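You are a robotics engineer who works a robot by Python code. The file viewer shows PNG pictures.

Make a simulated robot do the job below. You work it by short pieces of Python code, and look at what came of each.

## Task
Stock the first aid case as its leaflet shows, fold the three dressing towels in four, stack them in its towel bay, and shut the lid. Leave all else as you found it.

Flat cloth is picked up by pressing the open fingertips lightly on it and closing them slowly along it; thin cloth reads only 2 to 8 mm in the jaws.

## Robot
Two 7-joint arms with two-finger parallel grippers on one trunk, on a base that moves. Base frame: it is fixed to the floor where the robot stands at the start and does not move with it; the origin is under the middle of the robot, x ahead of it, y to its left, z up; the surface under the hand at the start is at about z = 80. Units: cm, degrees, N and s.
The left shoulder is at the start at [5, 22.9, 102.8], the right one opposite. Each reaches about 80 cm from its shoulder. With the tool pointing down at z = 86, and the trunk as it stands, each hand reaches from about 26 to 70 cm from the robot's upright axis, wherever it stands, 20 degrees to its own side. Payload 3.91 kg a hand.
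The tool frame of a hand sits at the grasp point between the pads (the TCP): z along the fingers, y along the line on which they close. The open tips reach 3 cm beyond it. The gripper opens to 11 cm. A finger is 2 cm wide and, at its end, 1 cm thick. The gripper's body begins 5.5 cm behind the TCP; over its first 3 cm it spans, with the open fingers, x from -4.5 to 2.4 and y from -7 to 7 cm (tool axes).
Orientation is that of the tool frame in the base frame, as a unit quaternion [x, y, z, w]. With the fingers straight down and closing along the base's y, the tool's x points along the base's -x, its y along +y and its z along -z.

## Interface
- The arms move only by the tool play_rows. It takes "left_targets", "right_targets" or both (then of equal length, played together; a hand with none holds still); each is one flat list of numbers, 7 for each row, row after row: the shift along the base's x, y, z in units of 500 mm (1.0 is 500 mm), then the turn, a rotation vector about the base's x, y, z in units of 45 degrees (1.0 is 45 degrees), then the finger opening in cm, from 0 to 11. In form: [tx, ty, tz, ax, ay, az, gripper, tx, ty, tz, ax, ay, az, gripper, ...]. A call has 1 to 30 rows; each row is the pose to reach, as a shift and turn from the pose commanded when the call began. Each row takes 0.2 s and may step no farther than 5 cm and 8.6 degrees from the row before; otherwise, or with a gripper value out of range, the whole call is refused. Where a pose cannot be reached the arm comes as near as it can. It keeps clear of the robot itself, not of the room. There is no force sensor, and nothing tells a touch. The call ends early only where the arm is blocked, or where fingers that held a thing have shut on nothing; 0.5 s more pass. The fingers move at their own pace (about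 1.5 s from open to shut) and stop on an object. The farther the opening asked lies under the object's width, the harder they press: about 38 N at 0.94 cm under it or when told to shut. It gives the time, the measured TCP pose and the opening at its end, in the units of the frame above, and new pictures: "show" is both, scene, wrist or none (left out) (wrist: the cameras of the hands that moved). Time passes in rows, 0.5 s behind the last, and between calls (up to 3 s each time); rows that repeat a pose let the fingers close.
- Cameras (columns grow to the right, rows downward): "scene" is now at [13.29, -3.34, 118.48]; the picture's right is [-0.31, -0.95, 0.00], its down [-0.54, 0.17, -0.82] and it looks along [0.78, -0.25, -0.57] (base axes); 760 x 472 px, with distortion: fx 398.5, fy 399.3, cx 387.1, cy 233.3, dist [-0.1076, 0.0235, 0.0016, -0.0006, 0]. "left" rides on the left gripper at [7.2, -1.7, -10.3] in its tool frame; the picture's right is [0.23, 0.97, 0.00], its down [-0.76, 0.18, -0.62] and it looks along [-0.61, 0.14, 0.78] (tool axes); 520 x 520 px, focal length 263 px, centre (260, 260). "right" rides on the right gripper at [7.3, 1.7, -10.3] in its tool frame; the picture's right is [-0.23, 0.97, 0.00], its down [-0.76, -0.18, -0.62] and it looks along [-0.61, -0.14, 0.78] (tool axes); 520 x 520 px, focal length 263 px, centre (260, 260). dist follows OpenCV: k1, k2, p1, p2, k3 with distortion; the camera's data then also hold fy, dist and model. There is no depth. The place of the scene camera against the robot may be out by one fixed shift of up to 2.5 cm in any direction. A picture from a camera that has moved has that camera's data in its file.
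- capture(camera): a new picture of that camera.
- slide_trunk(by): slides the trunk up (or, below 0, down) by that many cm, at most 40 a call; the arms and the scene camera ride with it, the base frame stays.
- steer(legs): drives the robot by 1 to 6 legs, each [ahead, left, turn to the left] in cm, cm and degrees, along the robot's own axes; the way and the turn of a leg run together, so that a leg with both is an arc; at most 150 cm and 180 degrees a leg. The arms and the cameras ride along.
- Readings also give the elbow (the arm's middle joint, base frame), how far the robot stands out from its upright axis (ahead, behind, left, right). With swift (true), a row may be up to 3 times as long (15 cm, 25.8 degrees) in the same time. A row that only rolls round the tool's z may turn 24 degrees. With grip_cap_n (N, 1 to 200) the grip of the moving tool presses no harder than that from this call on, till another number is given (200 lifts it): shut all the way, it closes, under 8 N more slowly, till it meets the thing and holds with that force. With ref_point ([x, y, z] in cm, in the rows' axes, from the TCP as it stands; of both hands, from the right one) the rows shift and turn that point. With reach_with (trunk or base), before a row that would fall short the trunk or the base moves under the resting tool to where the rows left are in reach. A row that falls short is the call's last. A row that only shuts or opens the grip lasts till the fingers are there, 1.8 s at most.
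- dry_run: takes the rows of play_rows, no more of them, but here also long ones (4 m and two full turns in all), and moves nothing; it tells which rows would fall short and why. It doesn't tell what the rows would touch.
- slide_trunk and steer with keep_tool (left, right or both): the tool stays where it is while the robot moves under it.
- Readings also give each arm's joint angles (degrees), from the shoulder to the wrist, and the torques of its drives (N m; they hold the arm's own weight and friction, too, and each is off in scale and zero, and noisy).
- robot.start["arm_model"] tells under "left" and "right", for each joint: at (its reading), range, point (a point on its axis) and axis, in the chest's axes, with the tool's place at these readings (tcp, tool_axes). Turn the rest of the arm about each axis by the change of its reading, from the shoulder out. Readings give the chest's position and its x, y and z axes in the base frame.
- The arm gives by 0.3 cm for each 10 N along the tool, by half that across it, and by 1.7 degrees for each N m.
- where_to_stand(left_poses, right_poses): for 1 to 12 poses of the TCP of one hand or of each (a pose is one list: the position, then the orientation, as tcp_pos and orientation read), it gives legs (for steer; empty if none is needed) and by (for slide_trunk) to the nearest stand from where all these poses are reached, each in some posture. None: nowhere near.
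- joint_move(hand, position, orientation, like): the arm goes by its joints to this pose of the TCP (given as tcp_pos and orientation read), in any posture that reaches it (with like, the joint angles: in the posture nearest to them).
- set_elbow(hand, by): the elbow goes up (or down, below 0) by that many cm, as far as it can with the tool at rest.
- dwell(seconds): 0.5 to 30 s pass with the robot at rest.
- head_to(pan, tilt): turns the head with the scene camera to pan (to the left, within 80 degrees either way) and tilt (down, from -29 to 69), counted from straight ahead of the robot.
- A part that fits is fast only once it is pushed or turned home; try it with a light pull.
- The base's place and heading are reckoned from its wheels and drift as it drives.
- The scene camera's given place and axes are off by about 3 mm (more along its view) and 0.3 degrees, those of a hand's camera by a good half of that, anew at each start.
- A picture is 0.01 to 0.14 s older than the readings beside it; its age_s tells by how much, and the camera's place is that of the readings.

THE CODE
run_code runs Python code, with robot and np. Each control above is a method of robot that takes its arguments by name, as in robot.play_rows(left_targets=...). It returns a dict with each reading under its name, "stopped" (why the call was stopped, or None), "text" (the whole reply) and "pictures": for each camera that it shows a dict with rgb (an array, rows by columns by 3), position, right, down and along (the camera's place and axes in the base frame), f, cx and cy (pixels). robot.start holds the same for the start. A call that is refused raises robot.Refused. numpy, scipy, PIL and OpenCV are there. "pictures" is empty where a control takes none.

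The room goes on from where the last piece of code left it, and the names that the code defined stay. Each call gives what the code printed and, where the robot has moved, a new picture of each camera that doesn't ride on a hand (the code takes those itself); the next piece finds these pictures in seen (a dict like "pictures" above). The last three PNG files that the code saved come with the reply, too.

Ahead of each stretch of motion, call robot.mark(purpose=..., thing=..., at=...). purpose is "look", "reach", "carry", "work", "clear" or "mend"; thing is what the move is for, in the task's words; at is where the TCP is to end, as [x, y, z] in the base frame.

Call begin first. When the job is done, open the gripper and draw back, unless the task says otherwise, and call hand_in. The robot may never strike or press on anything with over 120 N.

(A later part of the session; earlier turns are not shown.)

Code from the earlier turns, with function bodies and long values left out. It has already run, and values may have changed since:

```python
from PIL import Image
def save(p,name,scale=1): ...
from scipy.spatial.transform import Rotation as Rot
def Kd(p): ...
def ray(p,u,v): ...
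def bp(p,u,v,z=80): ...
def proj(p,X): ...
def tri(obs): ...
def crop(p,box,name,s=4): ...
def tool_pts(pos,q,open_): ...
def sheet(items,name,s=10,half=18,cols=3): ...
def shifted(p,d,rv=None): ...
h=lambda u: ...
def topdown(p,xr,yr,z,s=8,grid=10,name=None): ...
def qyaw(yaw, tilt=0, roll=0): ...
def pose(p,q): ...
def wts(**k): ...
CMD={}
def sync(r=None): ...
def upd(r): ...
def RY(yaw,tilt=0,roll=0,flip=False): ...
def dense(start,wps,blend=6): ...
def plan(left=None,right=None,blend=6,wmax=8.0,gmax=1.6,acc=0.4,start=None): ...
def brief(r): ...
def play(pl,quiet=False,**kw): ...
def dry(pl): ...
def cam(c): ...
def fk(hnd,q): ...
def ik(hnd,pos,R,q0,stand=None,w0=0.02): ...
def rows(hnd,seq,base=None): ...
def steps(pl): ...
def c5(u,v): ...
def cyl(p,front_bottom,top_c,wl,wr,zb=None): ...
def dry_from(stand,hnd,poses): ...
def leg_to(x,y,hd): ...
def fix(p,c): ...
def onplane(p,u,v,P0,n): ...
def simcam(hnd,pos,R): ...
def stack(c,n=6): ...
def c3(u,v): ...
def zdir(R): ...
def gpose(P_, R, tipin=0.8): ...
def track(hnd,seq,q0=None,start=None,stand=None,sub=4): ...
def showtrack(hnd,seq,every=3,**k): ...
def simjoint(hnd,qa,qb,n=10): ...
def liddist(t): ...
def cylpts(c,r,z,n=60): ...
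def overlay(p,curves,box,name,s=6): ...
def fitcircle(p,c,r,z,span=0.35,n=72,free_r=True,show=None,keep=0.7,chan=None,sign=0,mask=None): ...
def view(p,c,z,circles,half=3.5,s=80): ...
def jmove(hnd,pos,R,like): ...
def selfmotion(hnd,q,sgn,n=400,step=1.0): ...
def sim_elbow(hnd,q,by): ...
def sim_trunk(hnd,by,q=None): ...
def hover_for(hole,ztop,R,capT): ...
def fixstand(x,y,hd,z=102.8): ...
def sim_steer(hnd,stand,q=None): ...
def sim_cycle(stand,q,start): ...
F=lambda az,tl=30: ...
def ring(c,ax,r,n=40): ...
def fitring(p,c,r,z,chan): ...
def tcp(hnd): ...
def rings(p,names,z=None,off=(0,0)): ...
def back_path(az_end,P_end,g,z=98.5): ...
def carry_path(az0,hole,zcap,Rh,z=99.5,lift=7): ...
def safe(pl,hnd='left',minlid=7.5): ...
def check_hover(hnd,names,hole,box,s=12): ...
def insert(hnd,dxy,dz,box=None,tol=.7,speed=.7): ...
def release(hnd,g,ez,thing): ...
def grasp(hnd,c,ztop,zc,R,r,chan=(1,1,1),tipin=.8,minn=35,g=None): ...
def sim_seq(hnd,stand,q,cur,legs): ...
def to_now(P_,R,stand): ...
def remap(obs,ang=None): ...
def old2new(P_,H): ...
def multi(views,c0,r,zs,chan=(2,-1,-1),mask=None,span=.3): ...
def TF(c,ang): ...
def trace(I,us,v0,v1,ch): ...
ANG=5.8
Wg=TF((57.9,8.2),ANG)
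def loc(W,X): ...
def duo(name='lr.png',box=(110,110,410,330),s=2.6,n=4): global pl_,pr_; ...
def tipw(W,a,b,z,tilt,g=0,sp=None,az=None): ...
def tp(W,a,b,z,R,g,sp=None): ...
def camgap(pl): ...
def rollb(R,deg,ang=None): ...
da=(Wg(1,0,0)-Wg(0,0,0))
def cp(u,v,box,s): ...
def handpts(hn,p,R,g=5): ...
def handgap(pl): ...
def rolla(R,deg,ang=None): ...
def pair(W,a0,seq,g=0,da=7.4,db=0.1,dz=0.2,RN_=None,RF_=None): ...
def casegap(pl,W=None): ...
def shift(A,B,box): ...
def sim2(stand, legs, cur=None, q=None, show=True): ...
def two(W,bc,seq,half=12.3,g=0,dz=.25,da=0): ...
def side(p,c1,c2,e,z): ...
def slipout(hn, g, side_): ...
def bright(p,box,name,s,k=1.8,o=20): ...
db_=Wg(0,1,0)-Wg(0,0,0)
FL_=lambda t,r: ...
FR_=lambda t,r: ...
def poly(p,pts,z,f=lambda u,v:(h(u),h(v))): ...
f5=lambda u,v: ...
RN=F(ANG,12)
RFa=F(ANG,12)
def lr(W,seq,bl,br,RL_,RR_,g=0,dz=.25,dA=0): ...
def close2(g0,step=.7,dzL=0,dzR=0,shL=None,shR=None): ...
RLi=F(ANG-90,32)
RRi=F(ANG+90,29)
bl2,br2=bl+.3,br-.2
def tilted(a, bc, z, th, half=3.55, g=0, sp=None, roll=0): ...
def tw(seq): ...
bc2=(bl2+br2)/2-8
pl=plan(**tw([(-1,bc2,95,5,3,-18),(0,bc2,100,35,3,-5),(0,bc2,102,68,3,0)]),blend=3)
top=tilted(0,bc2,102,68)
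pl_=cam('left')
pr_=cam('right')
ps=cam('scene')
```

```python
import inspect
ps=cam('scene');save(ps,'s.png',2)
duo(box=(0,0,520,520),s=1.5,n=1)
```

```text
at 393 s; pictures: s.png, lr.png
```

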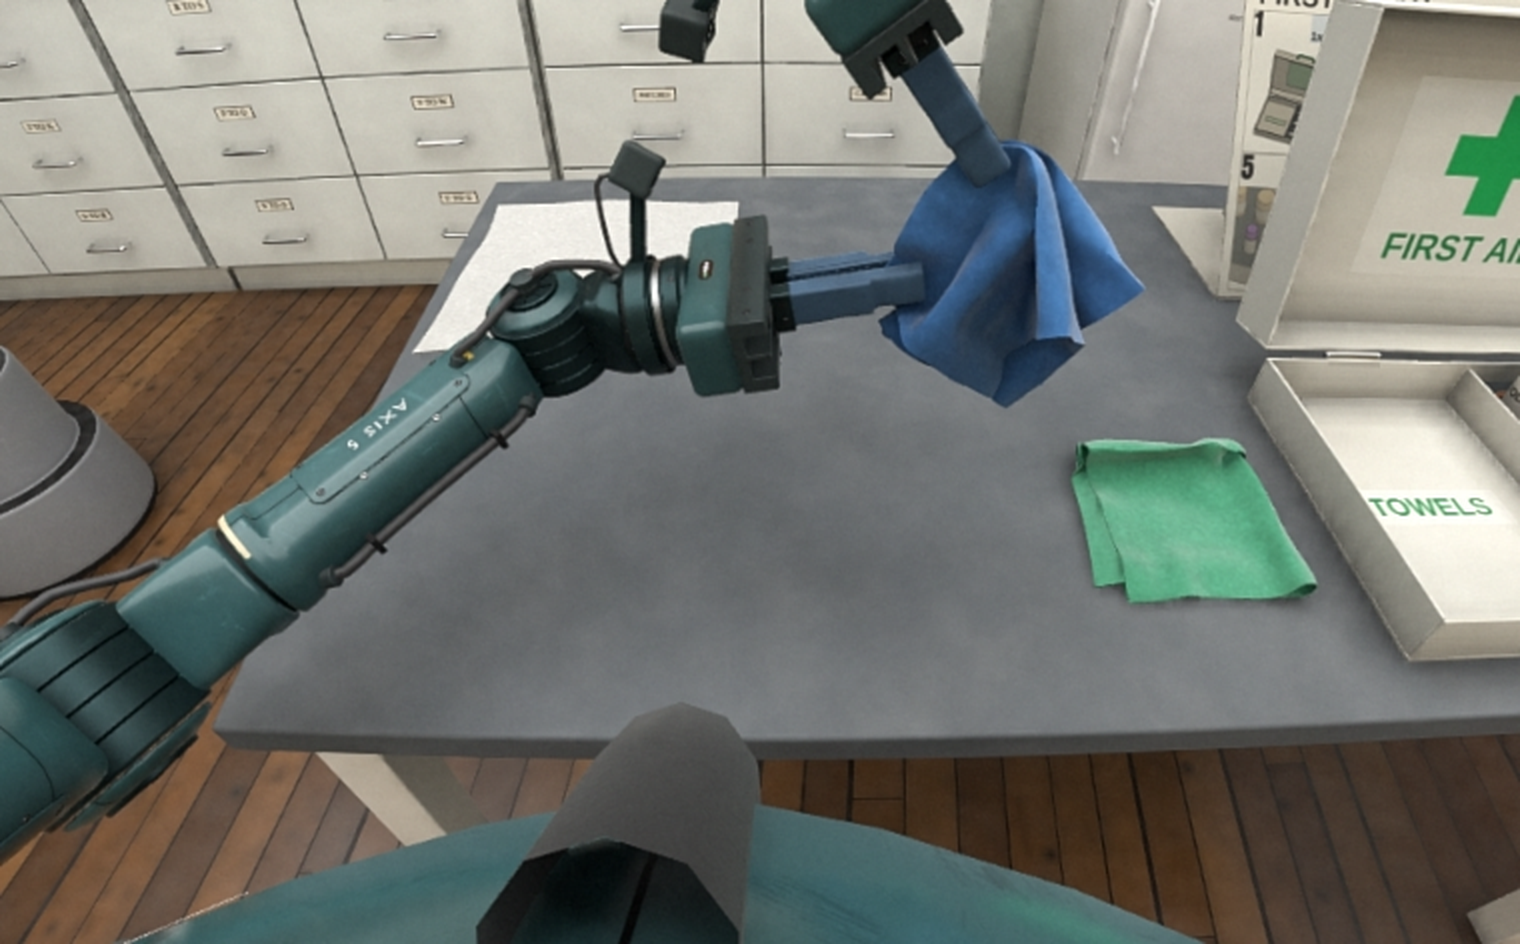

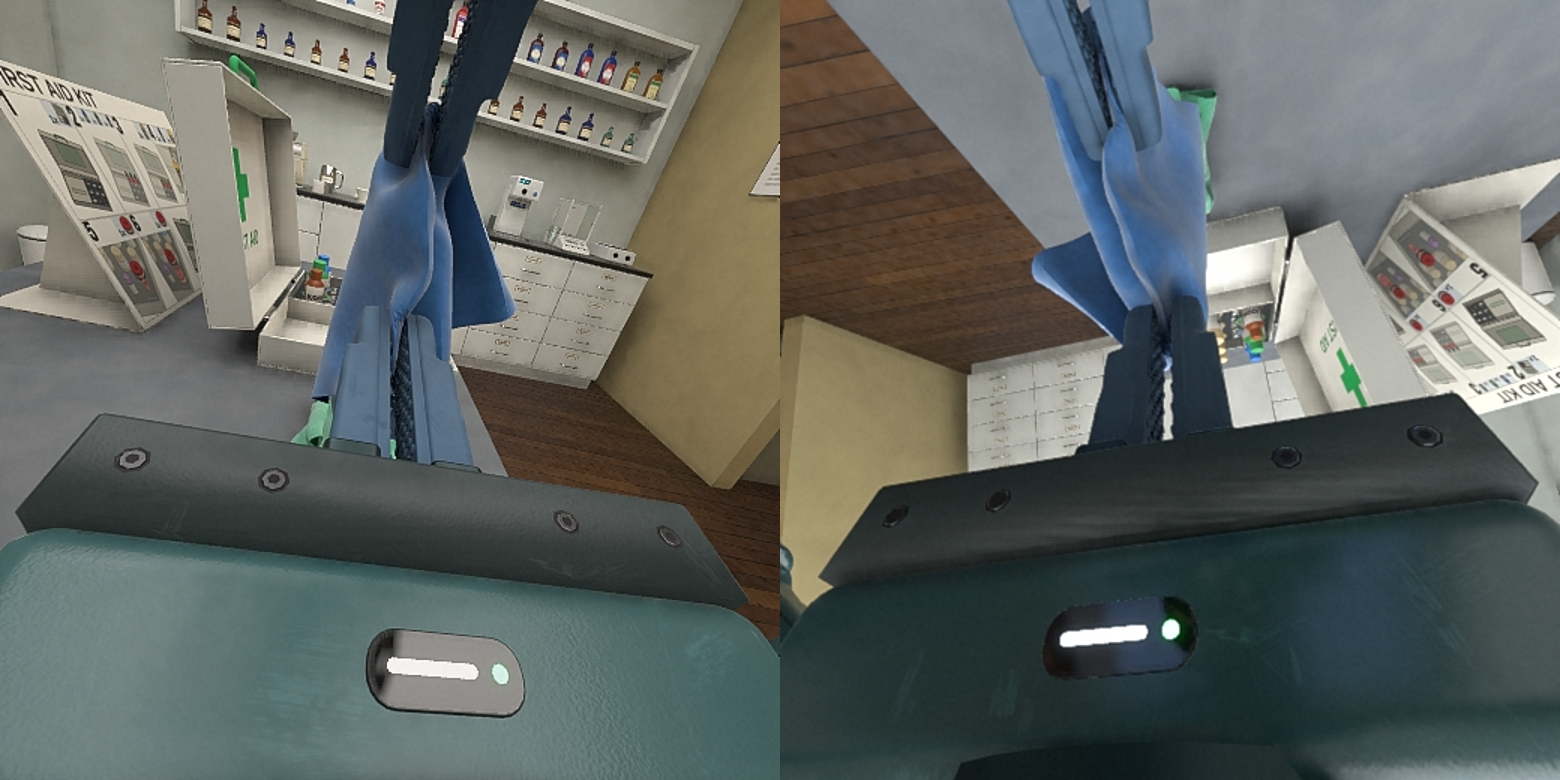

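```python
pl=plan(**tw([(8.5,bc2,94.0,0,3.0,-15)]))
for hn in pl: showtrack(hn,pl[hn],every=4)
print(handgap(pl).min(),casegap(pl),dry(pl))
```

```text
0 tcp [57. 26. 98.] q [ 49.  21. -52.  82. -44.  45. -81.] elb [30. 62. 92.] err 0.0
4 tcp [60. 26. 97.] q [ 72.  25. -72.  82. -63.  43. -57.] elb [ 35.  64. 102.] err 0.0
8 tcp [63. 27. 97.] q [ 90.  16. -88.  73. -80.  55. -41.] elb [ 38.  60. 110.] err 0.0
9 tcp [64. 27. 96.] q [ 92.  14. -90.  71. -81.  57. -40.] elb [ 38.  59. 111.] err 0.0
0 tcp [ 57.  22. 107.] q [ 126.    1. -124.   69.  -67.  106.  -39.] elb [ 39.   8. 127.] err 0.0
4 tcp [ 61.  20. 102.] q [ 121.   21. -118.   80.  -68.   80.  -41.] elb [ 40.  -2. 125.] err 0.0
8 tcp [65. 17. 97.] q [ 107.   39. -110.   82.  -63.   57.  -58.] elb [ 39. -11. 117.] err 0.0
9 tcp [65. 17. 97.] q [ 105.   41. -108.   81.  -61.   55.  -62.] elb [ 39. -12. 116.] err 0.0
2.6 {'left': array([35.3, 37.5, 35.9, 53.3, 54. , 34.5]), 'right': array([24.8, 30.3, 25.4, 41.1, 41. , 18.1])} every row is in reach
at 393 s; pictures: scene
```

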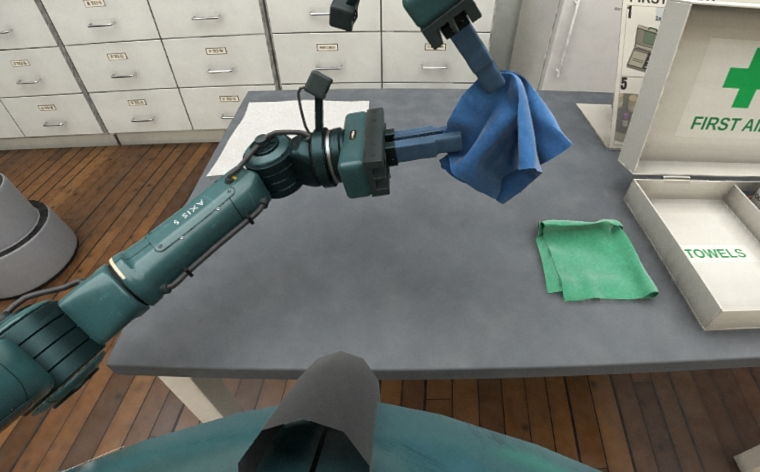

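```python
robot.mark(purpose='mend',thing='blue dressing towel',at=list(map(float,Wg(8.5,bc2,97))))
pl=plan(**tw([(2.5,bc2,100,45,3.0,-4),(5.5,bc2,97.5,22,3.0,-9),(8.5,bc2,94.5,0,3.0,-15)]),blend=2)
assert handgap(pl).min()>2
play(pl)
ps=cam('scene');bright(ps,(360,60,640,300),'s.png',5,k=1.6,o=10)
duo(box=(100,60,420,330),s=2.4,n=1)
```

```text
rows 10
t=395.3 stopped=None
 left: [63.88, 27.28, 96.97] err [ 0.04 -0.01  0.01] rot 0.2 open 0.48 J [93.0, 13.9, -90.5, 70.3, -79.5, 57.0, -40.3] elb [38.2, 58.8, 111.81]
 right: [65.02, 17.25, 97.31] err [-0.03  0.04 -0.02] rot 0.1 open 0.57 J [104.9, 41.0, -107.6, 81.5, -60.8, 55.9, -61.7] elb [38.81, -11.71, 116.0]
 base [5.64, 26.8, 5.7] chest [5.73, 26.89, 110.22]
at 396 s; pictures: scene, s.png, lr.png
```

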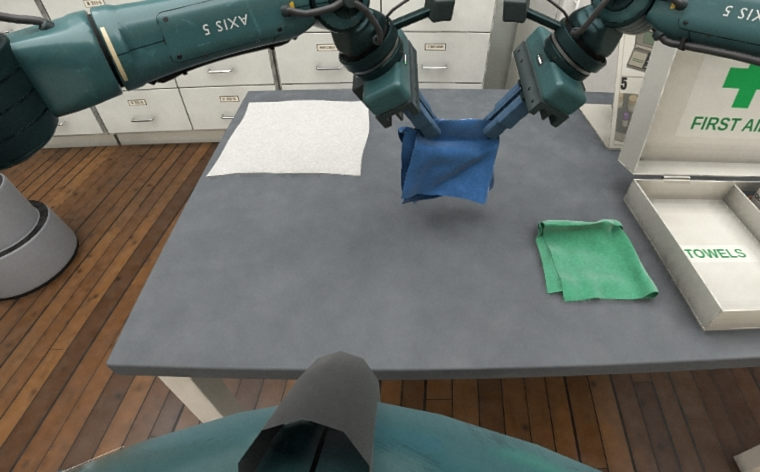

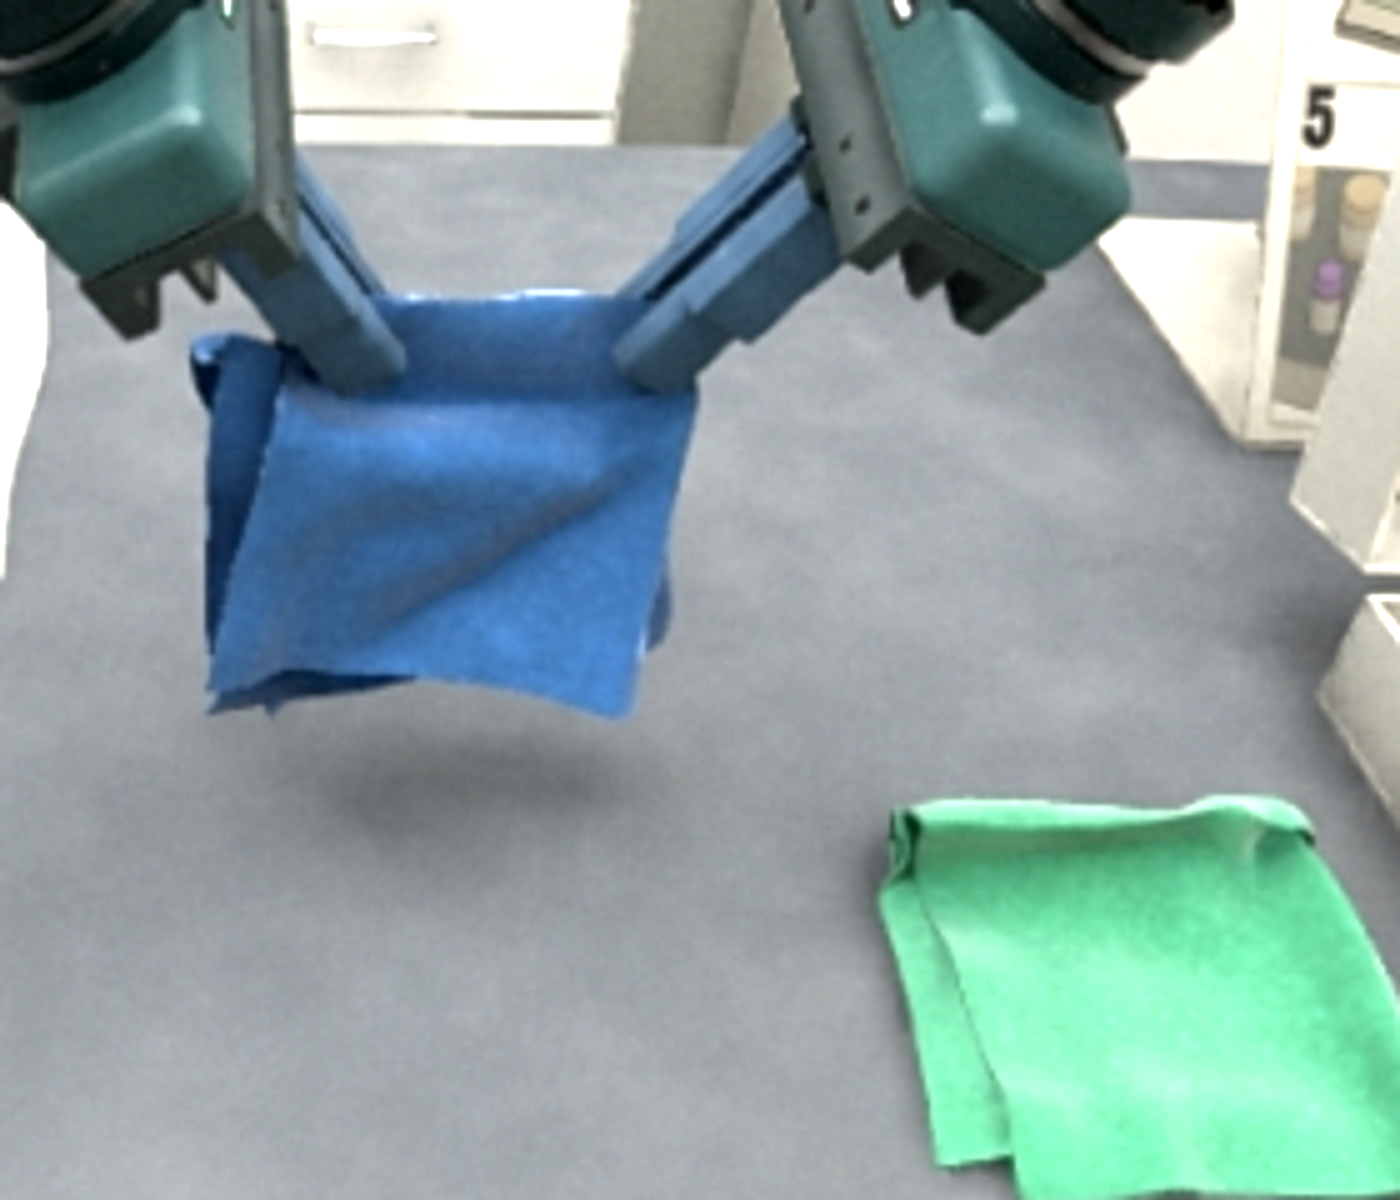

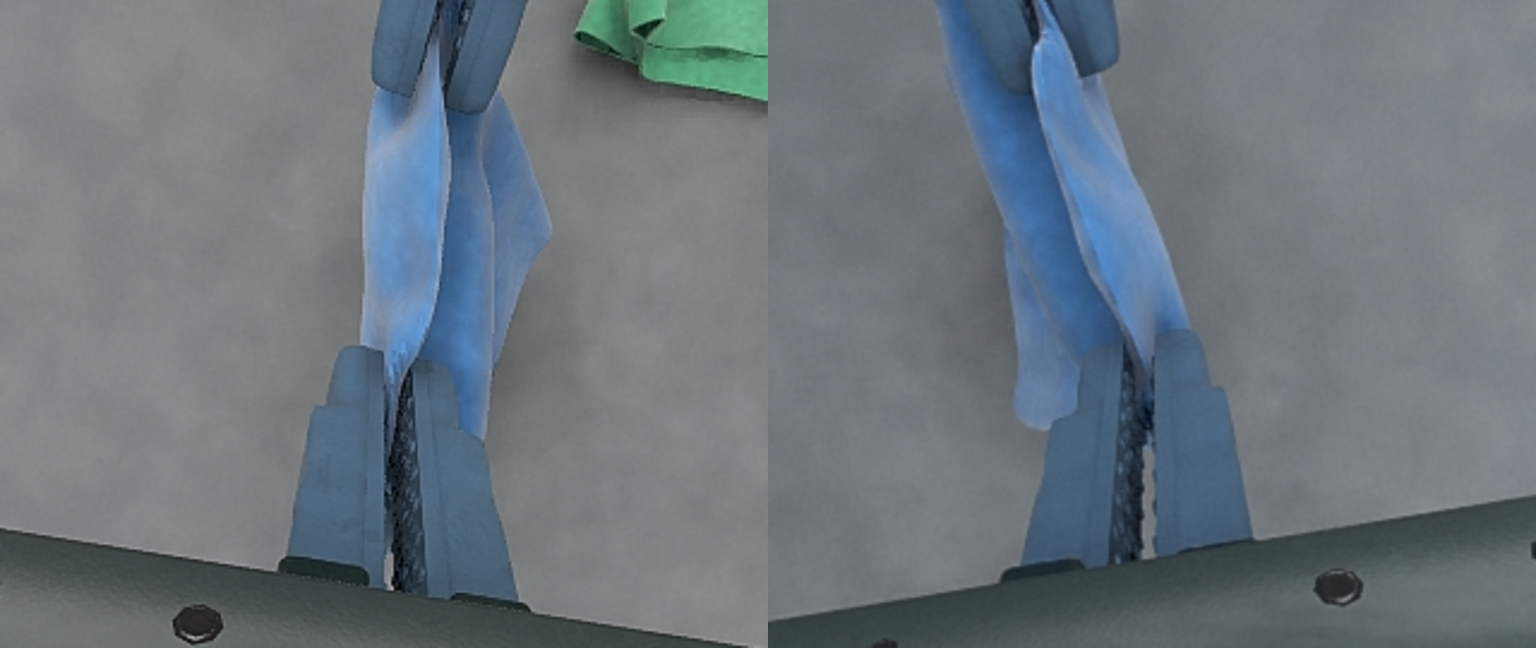

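```python
ps=stack('scene',6);bright(ps,(390,110,510,215),'s.png',11,k=2.2,o=5)
for nm,uv in dict(c1=(360+208/5,60+690/5),c2=(360+208/5,60+712/5),c3=(360+272/5,60+715/5),c4=(360+630/5,60+718/5)).items():
    o,d=np.array(ps['position']),None
    P=[loc(Wg,onplane(ps,uv,z)) for z in (82.5,83.5,84.5,85.5)]
    print(nm,[np.round(p,1).tolist() for p in P])
```

```text
Traceback (most recent call last):
  File "code180", line 4, in <module>
    P=[loc(Wg,onplane(ps,uv,z)) for z in (82.5,83.5,84.5,85.5)]
              ~~~~~~~^^^^^^^^^
TypeError: onplane() missing 2 required positional arguments: 'P0' and 'n'
at 396 s; pictures: s.png
```

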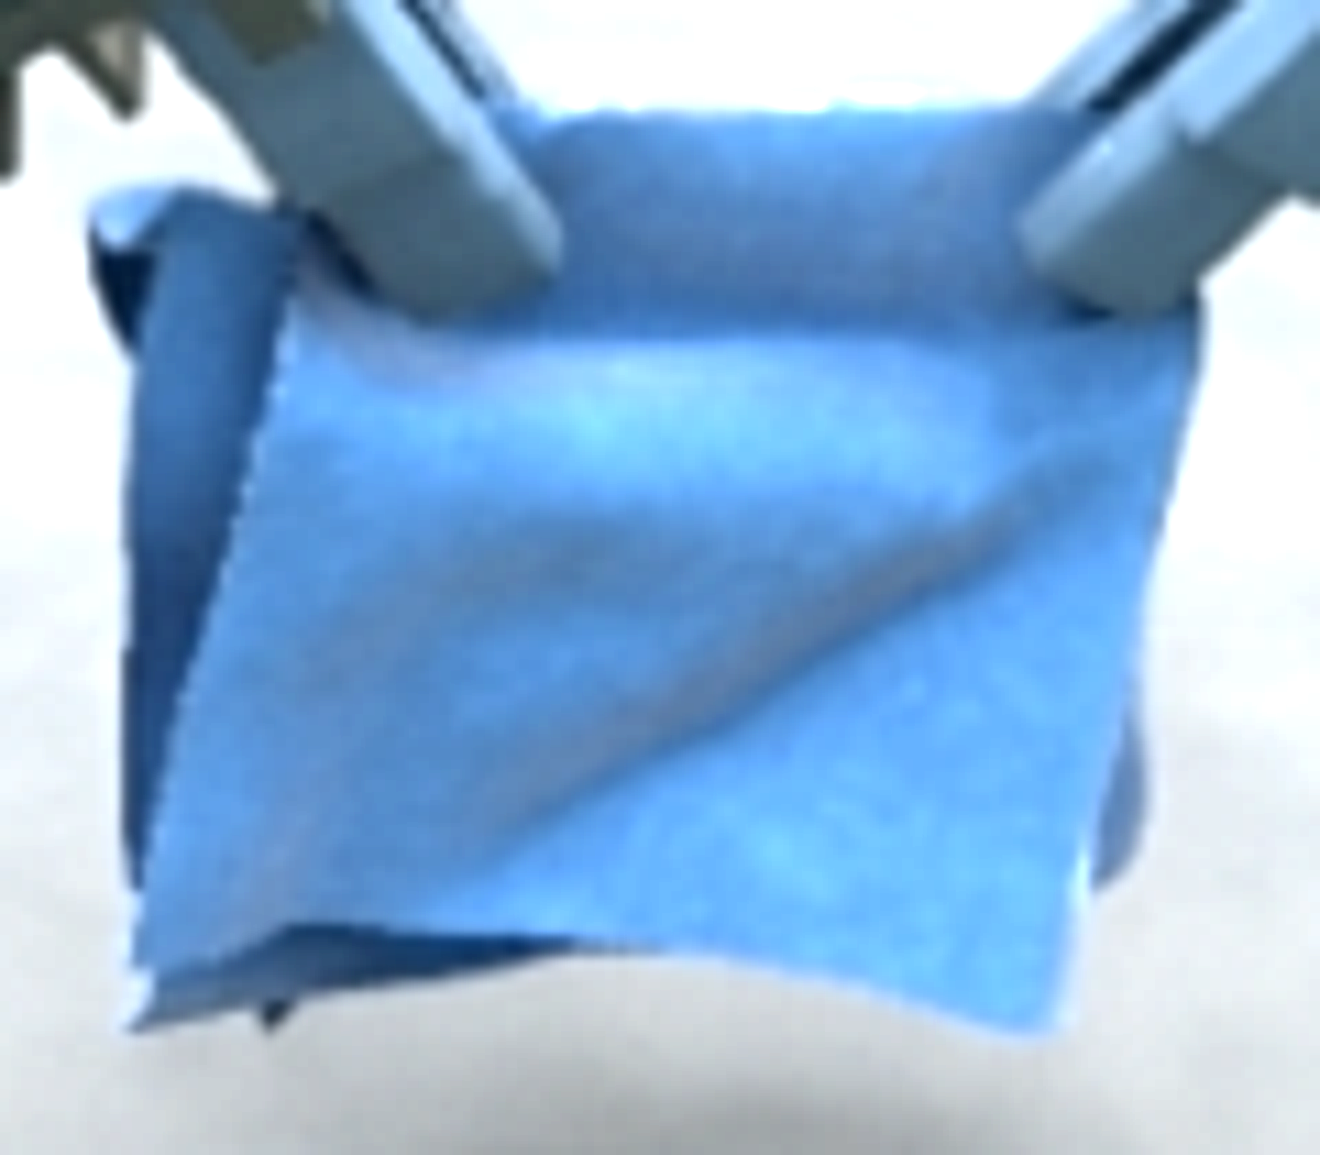

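```python
def yawed(a,bc,z,yw,half=3.55,g=0,sp=None,roll=0,th=0):
    Rt=Rot.from_euler('z',yw,degrees=True)*Rot.from_rotvec(np.radians(-th)*da);c=Wg(a,bc,z);v=Rt.apply(db_)
    RL_=Rt*rollb(RLi,roll);RR_=Rt*rollb(RRi,roll)
    L=(gpose(c+half*v,RL_,0),RL_,g);R_=(gpose(c-half*v+Rt.apply(.2*da)+[0,0,.3],RR_,0),RR_,g)
    return (L+((sp,) if sp else ()),R_+((sp,) if sp else ()))
def yw_(seq):
    w=[yawed(*s[:4],sp=s[4],roll=s[5] if len(s)>5 else 0,th=s[6] if len(s)>6 else 0) for s in seq];return dict(left=[a for a,b in w],right=[b for a,b in w])
print(loc(Wg,np.array(ps['position'])))
for a_,b_,z_,y_,ro in [(-2,12,100,45,0),(-5,10,102,50,0),(-8,10,105,55,0),(-8,8,108,60,0)]:
    pl=plan(**yw_([((8.5+a_)/2,(bc2+b_)/2,(94.5+z_)/2,y_/2,3.5,-8),(a_,b_,z_,y_,3.5,ro)]),blend=2)
    print(a_,b_,z_,y_,len(pl['left']))
    for hn in pl:
        t=track(hn,pl[hn]);print('  ',hn,t[-1][0].round(),max(a[2] for a in t).round(2),liddist(t).min(),t[-1][1][3].round())
    print('  ',casegap(pl))
```

```text
[-39.21  22.7  122.85]
-2 12 100 45 8
   left [110.  14. -96. 103. -95.  62.  49.] 0.0 50.0 [ 36.  59. 121.]
   right [ 106.   29. -101.   63.  -48.   99.  -99.] 0.02 22.1 [ 41.  -6. 117.]
   {'left': array([35.5, 36.5, 36.2, 52.9, 53.4, 34.8]), 'right': array([25.2, 30.5, 25.9, 41.3, 41.1, 17. ])}
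-5 10 102 50 8
   left [114.   9. -94. 105. -94.  66.  61.] 0.01 49.9 [ 36.  56. 123.]
   right [ 108.   34. -101.   70.  -47.  102. -100.] 0.02 22.2 [ 40.  -8. 118.]
   {'left': array([34.5, 34.9, 36.1, 51.5, 51.7, 34.7]), 'right': array([25.2, 30.2, 25.9, 41.3, 41. , 17.3])}
-8 10 105 55 9
   left [120.   7. -91. 107. -91.  71.  69.] 0.02 49.9 [ 35.  55. 126.]
   right [ 112.   35.  -99.   75.  -45.  105. -100.] 0.02 22.8 [ 39.  -9. 120.]
   {'left': array([35.5, 36. , 36.2, 52.4, 52.3, 34.8]), 'right': array([25.3, 30.3, 26.1, 41.4, 41.1, 17.9])}
-8 8 108 60 9
   left [124.   2. -89.  99. -87.  75.  72.] 0.02 49.8 [ 34.  52. 128.]
   right [ 114.   34.  -98.   69.  -45.  112. -105.] 0.0 22.5 [ 39.  -8. 121.]
   {'left': array([35.3, 36. , 36.1, 51.7, 51.3, 34.6]), 'right': array([25.4, 30.4, 26.1, 41.3, 41.1, 17.7])}
at 396 s; pictures: none, as the robot has not moved
```

```python
robot.mark(purpose='look',thing='blue dressing towel',at=list(map(float,Wg(-5,9,107))))
pl=plan(**yw_([(4,12,97.5,21,3.5,-10),(-.5,10.5,101,42,3.5,-5),(-5,9,104,63,3.5,0)]),blend=2)
print(dry(pl));assert handgap(pl).min()>2
play(pl)
ps=stack('scene',4);save(ps,'s.png',2)
```

```text
every row is in reach
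rows 10
t=398.7 stopped=None
 left: [47.24, 18.48, 106.58] err [ 0.02 -0.03  0.04] rot 0.1 open 0.48 J [119.5, 1.8, -93.9, 99.1, -91.9, 72.3, 74.0] elb [35.39, 51.99, 125.4]
 right: [56.74, 14.98, 106.92] err [-0.01 -0.05 -0.  ] rot 0.2 open 0.55 J [108.7, 28.4, -98.9, 61.8, -48.7, 111.0, -112.9] elb [41.1, -5.59, 118.9]
 base [5.64, 26.8, 5.7] chest [5.74, 26.89, 110.2]
at 399 s; pictures: scene, s.png
```

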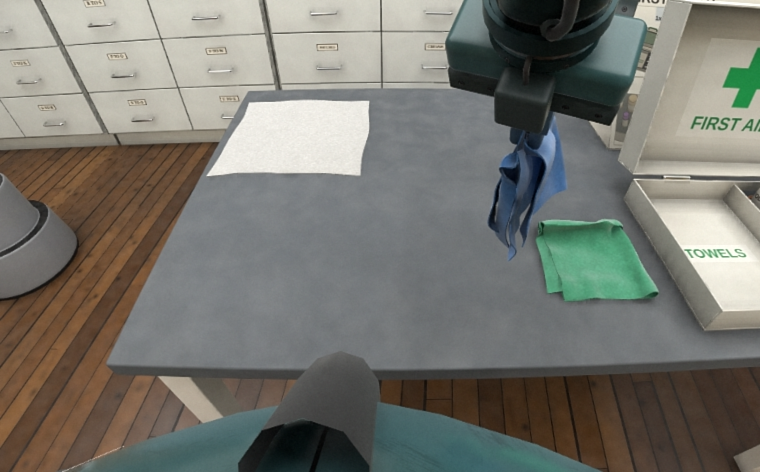

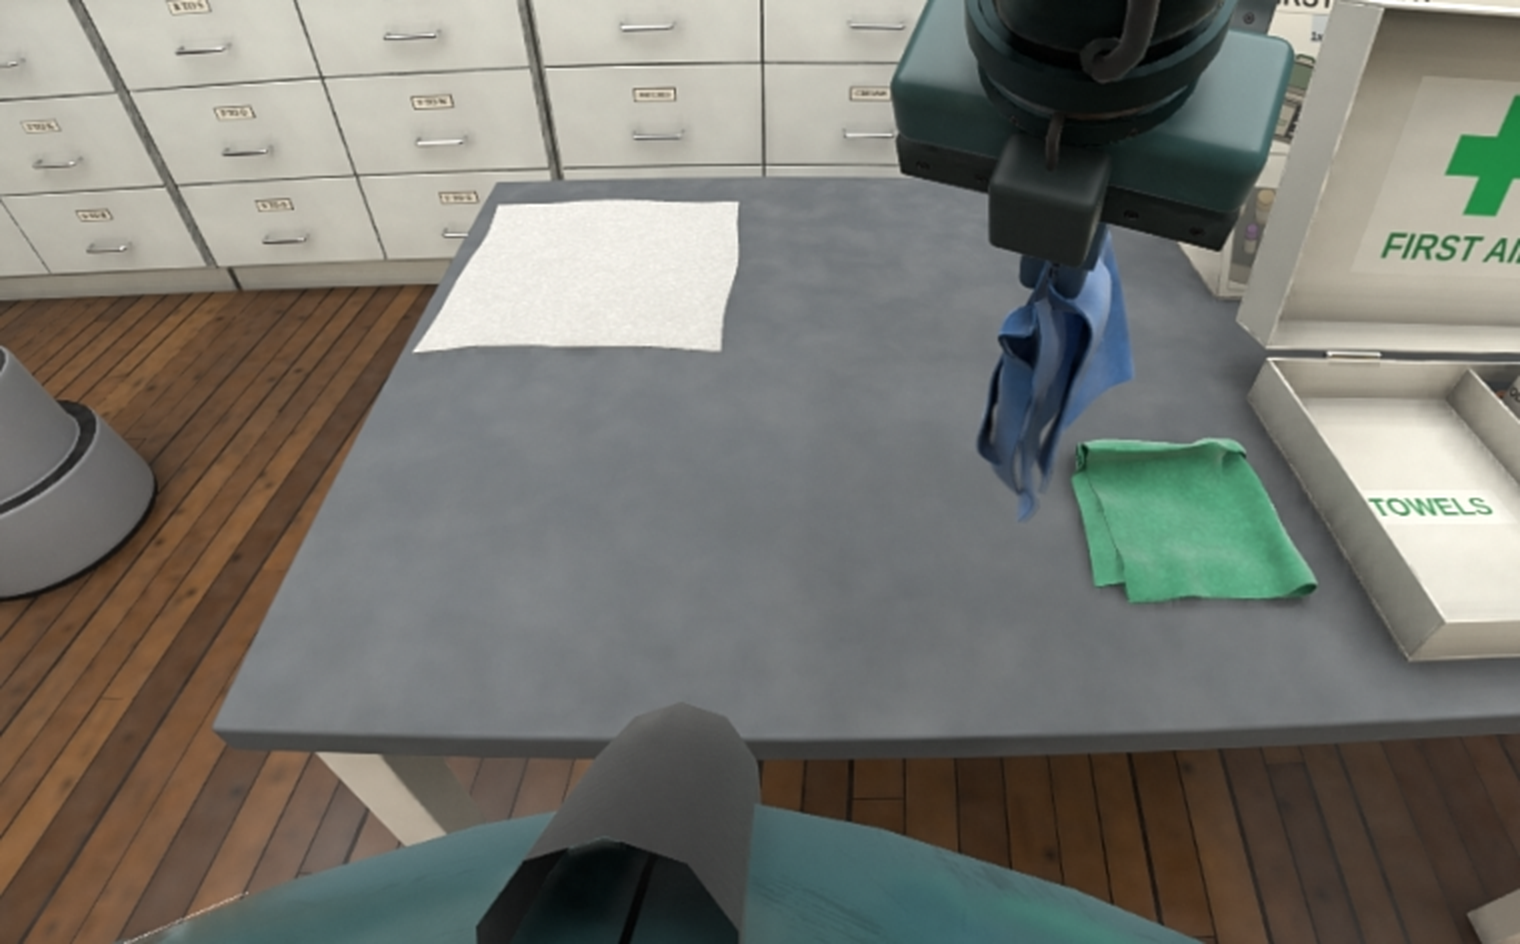

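```python
ps=stack('scene',12)
im=Image.fromarray(ps['rgb']).crop((470,125,580,270)).resize((1100,1450),Image.LANCZOS)
a=np.array(im).astype(float)/255
a=np.clip((a**0.7-0.1)*1.7,0,1)
Image.fromarray((a*255).astype(np.uint8)).save('s.png')
```

```text
at 400 s; pictures: s.png
```

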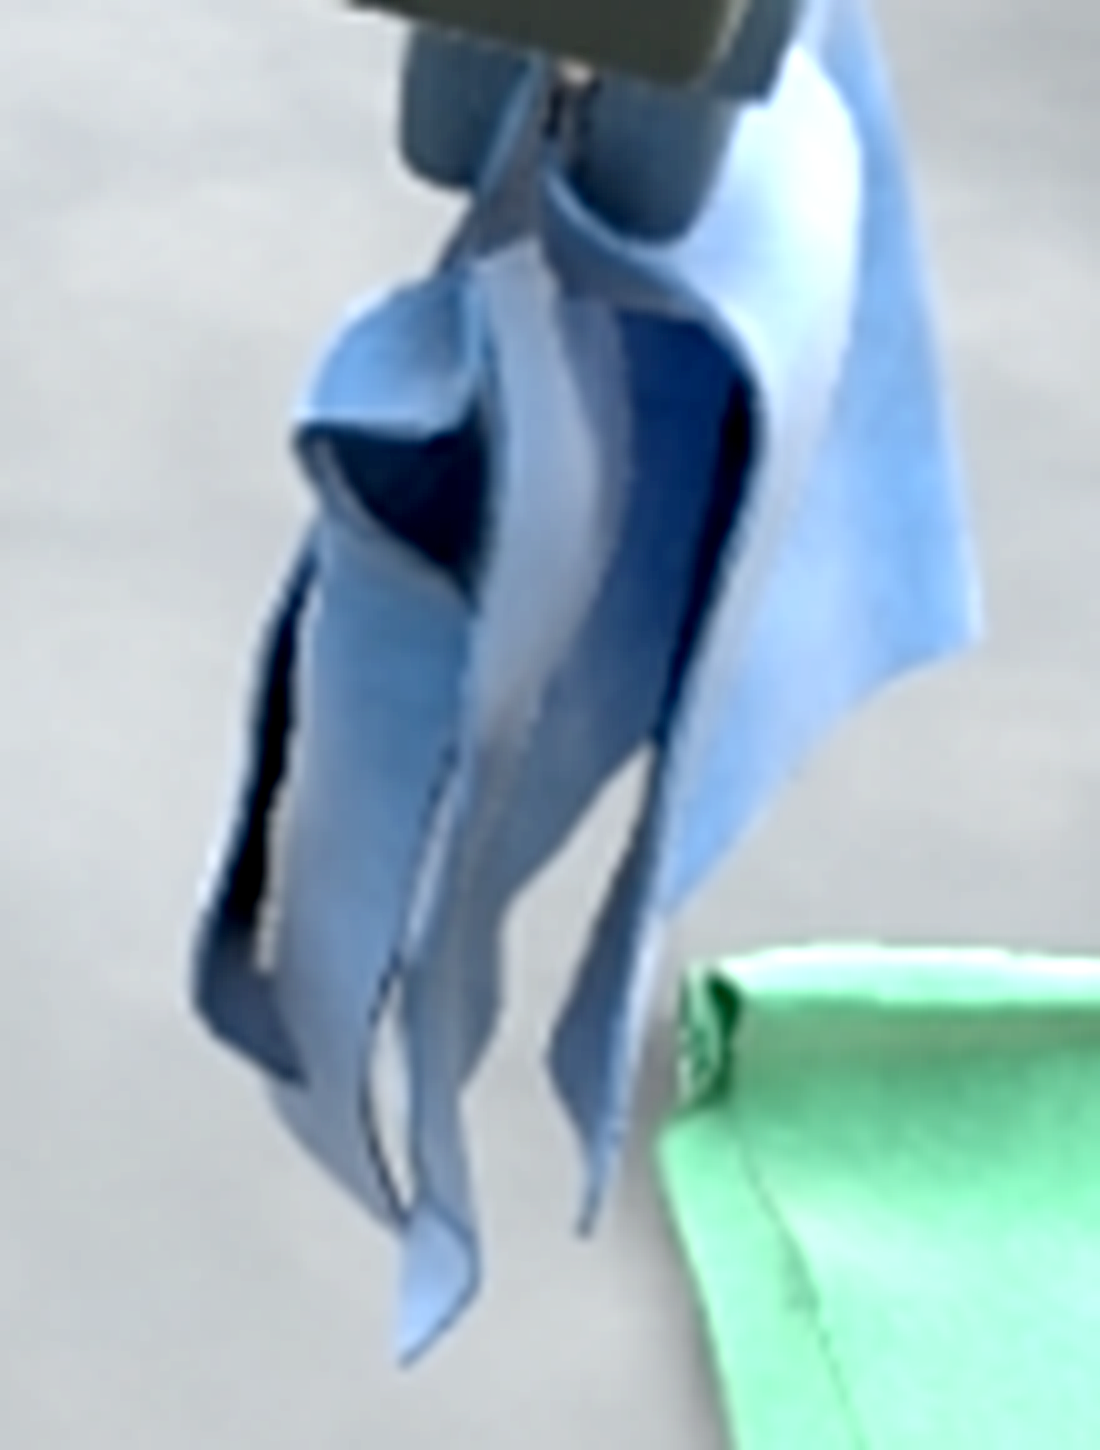

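```python
w=yw_([(1.5,10.3,101.5,42,3.5,-7),(8,11.8,98.5,21,3.5,-14),(15.5,bc2,94.8,0,3.0,-20)])
pl1=plan(**w,blend=2)
cur={hn:list(pl1[hn][-1]) for hn in pl1}
w2=yw_([(9.5,bc2,91.3,0,2.0,-25),(2.5,bc2,87.6,0,1.8,-30),(-4,bc2,84.2,0,1.6,-35),(-8.3,bc2,81.9,0,1.2,-38),(-9.8,bc2,81.5,0,0.8,-38)])
pl2=plan(**w2,blend=2,start=cur)
for hn in pl1:
    t=track(hn,pl1[hn]+pl2[hn]);print(hn,len(pl1[hn]),len(pl2[hn]),t[len(pl1[hn])][0].round(),t[-1][0].round(),max(a[2] for a in t).round(2),liddist(t).min(),t[-1][1][3].round())
    print(' lowest', min(handpts(hn,*a)[:,2].min() for a in pl2[hn]))
print(handgap(pl1).min(),handgap(pl2).min(),casegap(pl1),casegap(pl2))
```

```text
left 11 21 [ 92.   8. -90.  54. -79.  55. -53.] [  76.   24. -106.  122. -160.   58.   19.] 0.02 48.1 [ 35.  64. 103.]
 lowest 80.46675644591521
right 11 21 [ 101.   34. -105.   66.  -60.   55.  -71.] [  85.   67. -117.  135. -155.   34.   -1.] 0.02 19.8 [ 29. -22. 108.]
 lowest 80.80230333046823
4.0 4.2 {'left': array([34.3, 34.8, 35.6, 50.9, 50.9, 33.5]), 'right': array([25.1, 32.7, 25.1, 41.3, 40.9, 14.7])} {'left': array([34.4, 34.4, 35.2, 53.2, 54.8, 34.4]), 'right': array([18.4, 18.4, 23.7, 34.8, 35.1, 15.6])}
at 400 s; pictures: none, as the robot has not moved
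```

```python
robot.mark(purpose='work',thing='blue dressing towel',at=list(map(float,Wg(-11,bc2,84))))
play(pl1,quiet=True);play(pl2)
ps=cam('scene');bright(ps,(340,150,600,380),'s.png',5,k=1.6,o=10)
duo(box=(0,0,520,400),s=1.5,n=1)
```

```text
rows 21
t=407.8 stopped=None
 left: [44.74, 25.36, 83.61] err [0.01 0.01 0.11] rot 0.4 open 0.48 J [75.7, 23.9, -105.3, 122.1, -159.3, 58.3, 18.8] elb [35.2, 63.8, 102.41]
 right: [45.85, 15.3, 83.79] err [-0.06  0.03 -0.08] rot 0.2 open 0.37 J [83.0, 68.0, -114.8, 135.0, -154.7, 34.6, -2.2] elb [29.01, -21.89, 107.7]
 base [5.64, 26.8, 5.7] chest [5.72, 26.9, 110.11]
at 408 s; pictures: scene, s.png, lr.png
```

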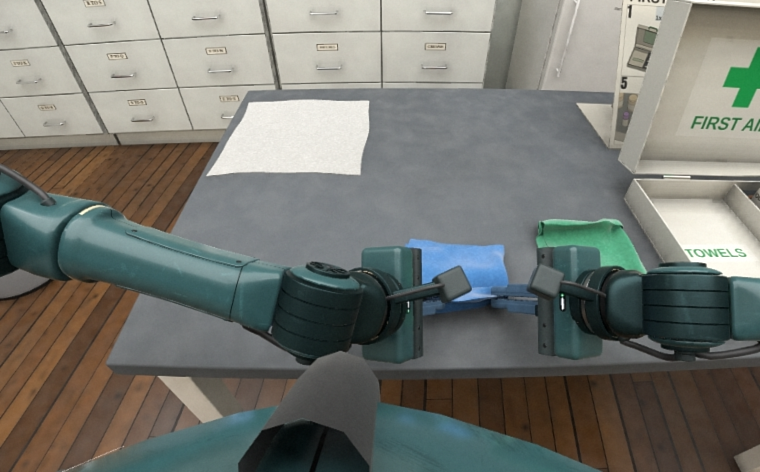

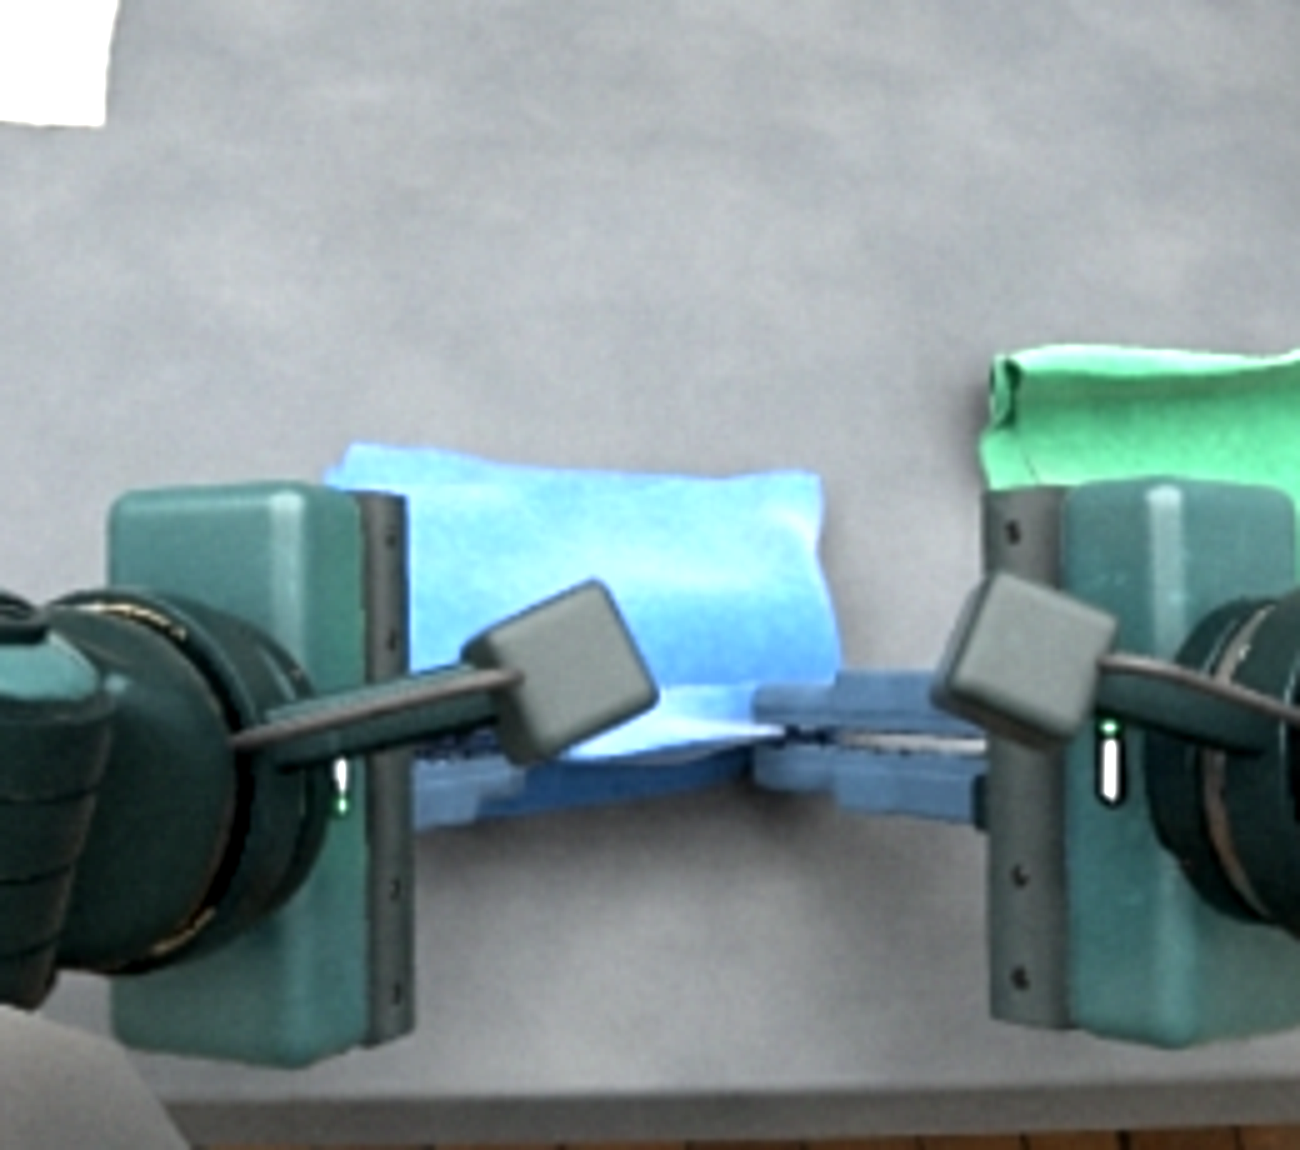

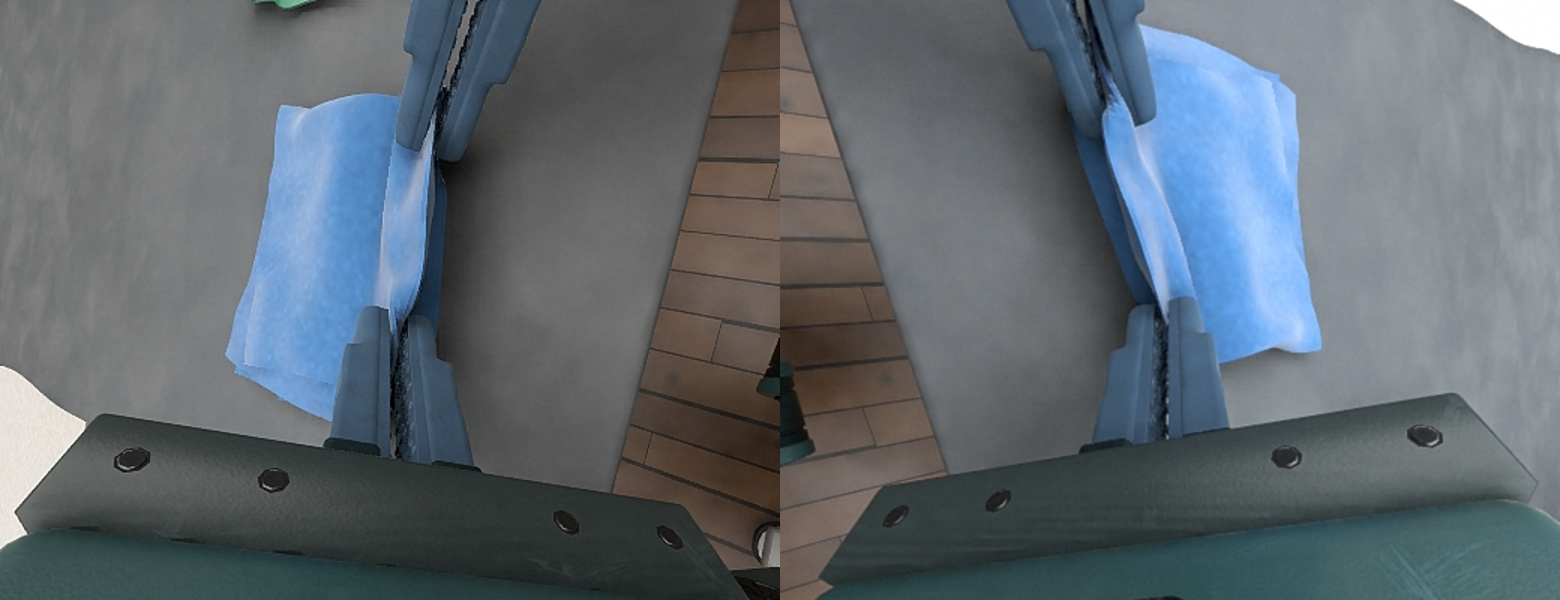

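```python
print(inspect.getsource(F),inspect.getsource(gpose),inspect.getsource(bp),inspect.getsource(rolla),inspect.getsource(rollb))
print('RN',RN.as_matrix().round(2),'RFa',RFa.as_matrix().round(2))
for uv in [(207.5,175.8),(360.5,175.5),(369.3,100.7),(248.5,102.5)]:
    print(np.round(loc(Wg,bp(ps,*uv,79.9)),1))
```

```text
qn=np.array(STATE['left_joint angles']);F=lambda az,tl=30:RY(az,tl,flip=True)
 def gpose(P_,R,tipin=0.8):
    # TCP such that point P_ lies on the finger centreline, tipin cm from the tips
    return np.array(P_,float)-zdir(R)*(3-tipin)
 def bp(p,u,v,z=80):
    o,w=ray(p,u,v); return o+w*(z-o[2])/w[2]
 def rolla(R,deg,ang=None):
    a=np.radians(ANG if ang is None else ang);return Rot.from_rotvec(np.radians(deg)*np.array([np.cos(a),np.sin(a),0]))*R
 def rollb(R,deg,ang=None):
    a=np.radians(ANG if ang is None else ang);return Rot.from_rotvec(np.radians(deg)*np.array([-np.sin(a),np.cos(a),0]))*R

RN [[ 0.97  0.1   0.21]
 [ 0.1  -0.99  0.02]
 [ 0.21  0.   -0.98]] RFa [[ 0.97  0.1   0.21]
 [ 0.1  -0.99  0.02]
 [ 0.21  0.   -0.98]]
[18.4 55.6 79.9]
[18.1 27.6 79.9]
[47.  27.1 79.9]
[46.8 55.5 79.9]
at 408 s; pictures: none, as the robot has not moved
```

```python
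def sd(hn): return 1 if CMD[hn][1].apply([0,1,0])[2]<0 else -1
sL=slipout('left',2.2,sd('left'));sR=slipout('right',2.2,sd('right'))
def back(s,d,dA,dz,sp): return (s[0]-zdir(s[1])*d+dA*da+[0,0,dz],s[1],s[2],sp)
rel1=dict(left=[tuple(sL)+(0.2,)],right=[tuple(sR)+(0.2,)])
RD=F(ANG,42)
rel2=dict(left=[back(sL,2.5,-1.5,-.3,1.2),back(sL,5,-2,1.5,2.5),tp(Wg,0,33,93,F(ANG-45,30),6,4.5),tp(Wg,20.5,41.6,85,RD,10,3.5)],
          right=[back(sR,2.5,-1.5,-.3,1.2),back(sR,5,-2,1.5,2.5),tp(Wg,-12,6,91,F(ANG+70,22),4,4.5),tp(Wg,-8,8,95,F(ANG+45,15),5,3.5)])
dr=dict(left=[tp(Wg,21.3,41.6,80.3,RD,10,1.),tp(Wg,5,40.6,80.2,F(ANG,32),10,2.5),tp(Wg,-10.5,39.6,80.0,F(ANG,18),10,2.5)])
cur,q,w=sim2((5.64,26.8,5.7,110.1),[('rel1',rel1),('rel2',rel2),('drag',dr)])
```

```text
rel1     | l [76, 24, -105, 122, -158, 58, 18] e0.0 J2min 24 J4 122-122 lid 59 | r [85, 67, -115, 134, -152, 35, -3] e0.0 J2min 67 J4 134-135 lid 40 gap 4.2
rel2     | l [80, 30, -90, 71, -130, 54, 55] e0.0 J2min 25 J4 71-135 lid 60 | r [117, 52, -109, 120, -80, 70, 21] e1.2 J2min 52 J4 120-144 lid 37 gap 4.6
drag     | l [75, 49, -93, 129, -125, 82, 83] e0.0 J2min 28 J4 68-129 lid 62
at 408 s; pictures: none, as the robot has not moved
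```

```python
rel2=dict(left=[back(sL,2.5,-1.5,-.3,1.2),back(sL,4.5,-1.2,1.5,2.5),tp(Wg,-7,23,90,rollb(F(ANG-70,28),-20),4,4.5),tp(Wg,3,28,94,F(ANG-35,28),5,3.5)],
          right=[back(sR,2.5,-1.5,-.3,1.2),back(sR,4.5,-1.2,1.5,2.5),tp(Wg,-6,6,90,rollb(F(ANG+75,24),-20),4,4.5),tp(Wg,4,6,96,F(ANG+45,18),5,3.5)])
cur,q,w=sim2((5.64,26.8,5.7,110.1),[('rel1',rel1),('rel2',rel2)])
assert w<.3
robot.mark(purpose='clear',thing='blue dressing towel',at=list(map(float,Wg(2,29,96.5))))
p1=plan(**rel1);print(len(p1['left']));play(p1,quiet=True)
p2=plan(**rel2,blend=2);print(casegap(p2));play(p2)
ps=stack('scene',3);bright(ps,(340,150,600,380),'s.png',5,k=1.4,o=10)
duo(box=(0,0,520,400),s=1.5,n=1)
```

```text
rel1     | l [76, 24, -105, 122, -158, 58, 18] e0.0 J2min 24 J4 122-122 lid 59 | r [85, 67, -115, 134, -152, 35, -3] e0.0 J2min 67 J4 134-135 lid 40 gap 4.2
rel2     | l [90, 32, -84, 101, -105, 73, 37] e0.0 J2min 25 J4 101-133 lid 58 | r [110, 44, -105, 93, -77, 70, 2] e0.0 J2min 44 J4 93-143 lid 28 gap 4.6
5
{'left': array([34.6, 34.6, 40.1, 53.4, 55. , 40.5]), 'right': array([18.4, 18.4, 24.8, 34.9, 35.4, 20.8])}
rows 14
t=413.5 stopped=None
 left: [56.78, 37.07, 96.69] err [-0.05  0.02  0.04] rot 0.3 open 4.88 J [89.7, 31.6, -83.9, 101.6, -105.3, 72.8, 36.6] elb [34.2, 67.5, 110.29]
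 right: [60.69, 13.85, 98.84] err [ 0.   -0.01 -0.01] rot 0.3 open 4.85 J [108.6, 44.6, -104.1, 93.3, -77.4, 70.8, 2.0] elb [37.4, -13.39, 117.31]
 base [5.63, 26.8, 5.7] chest [5.72, 26.88, 110.26]
at 413 s; pictures: scene, s.png, lr.png
```

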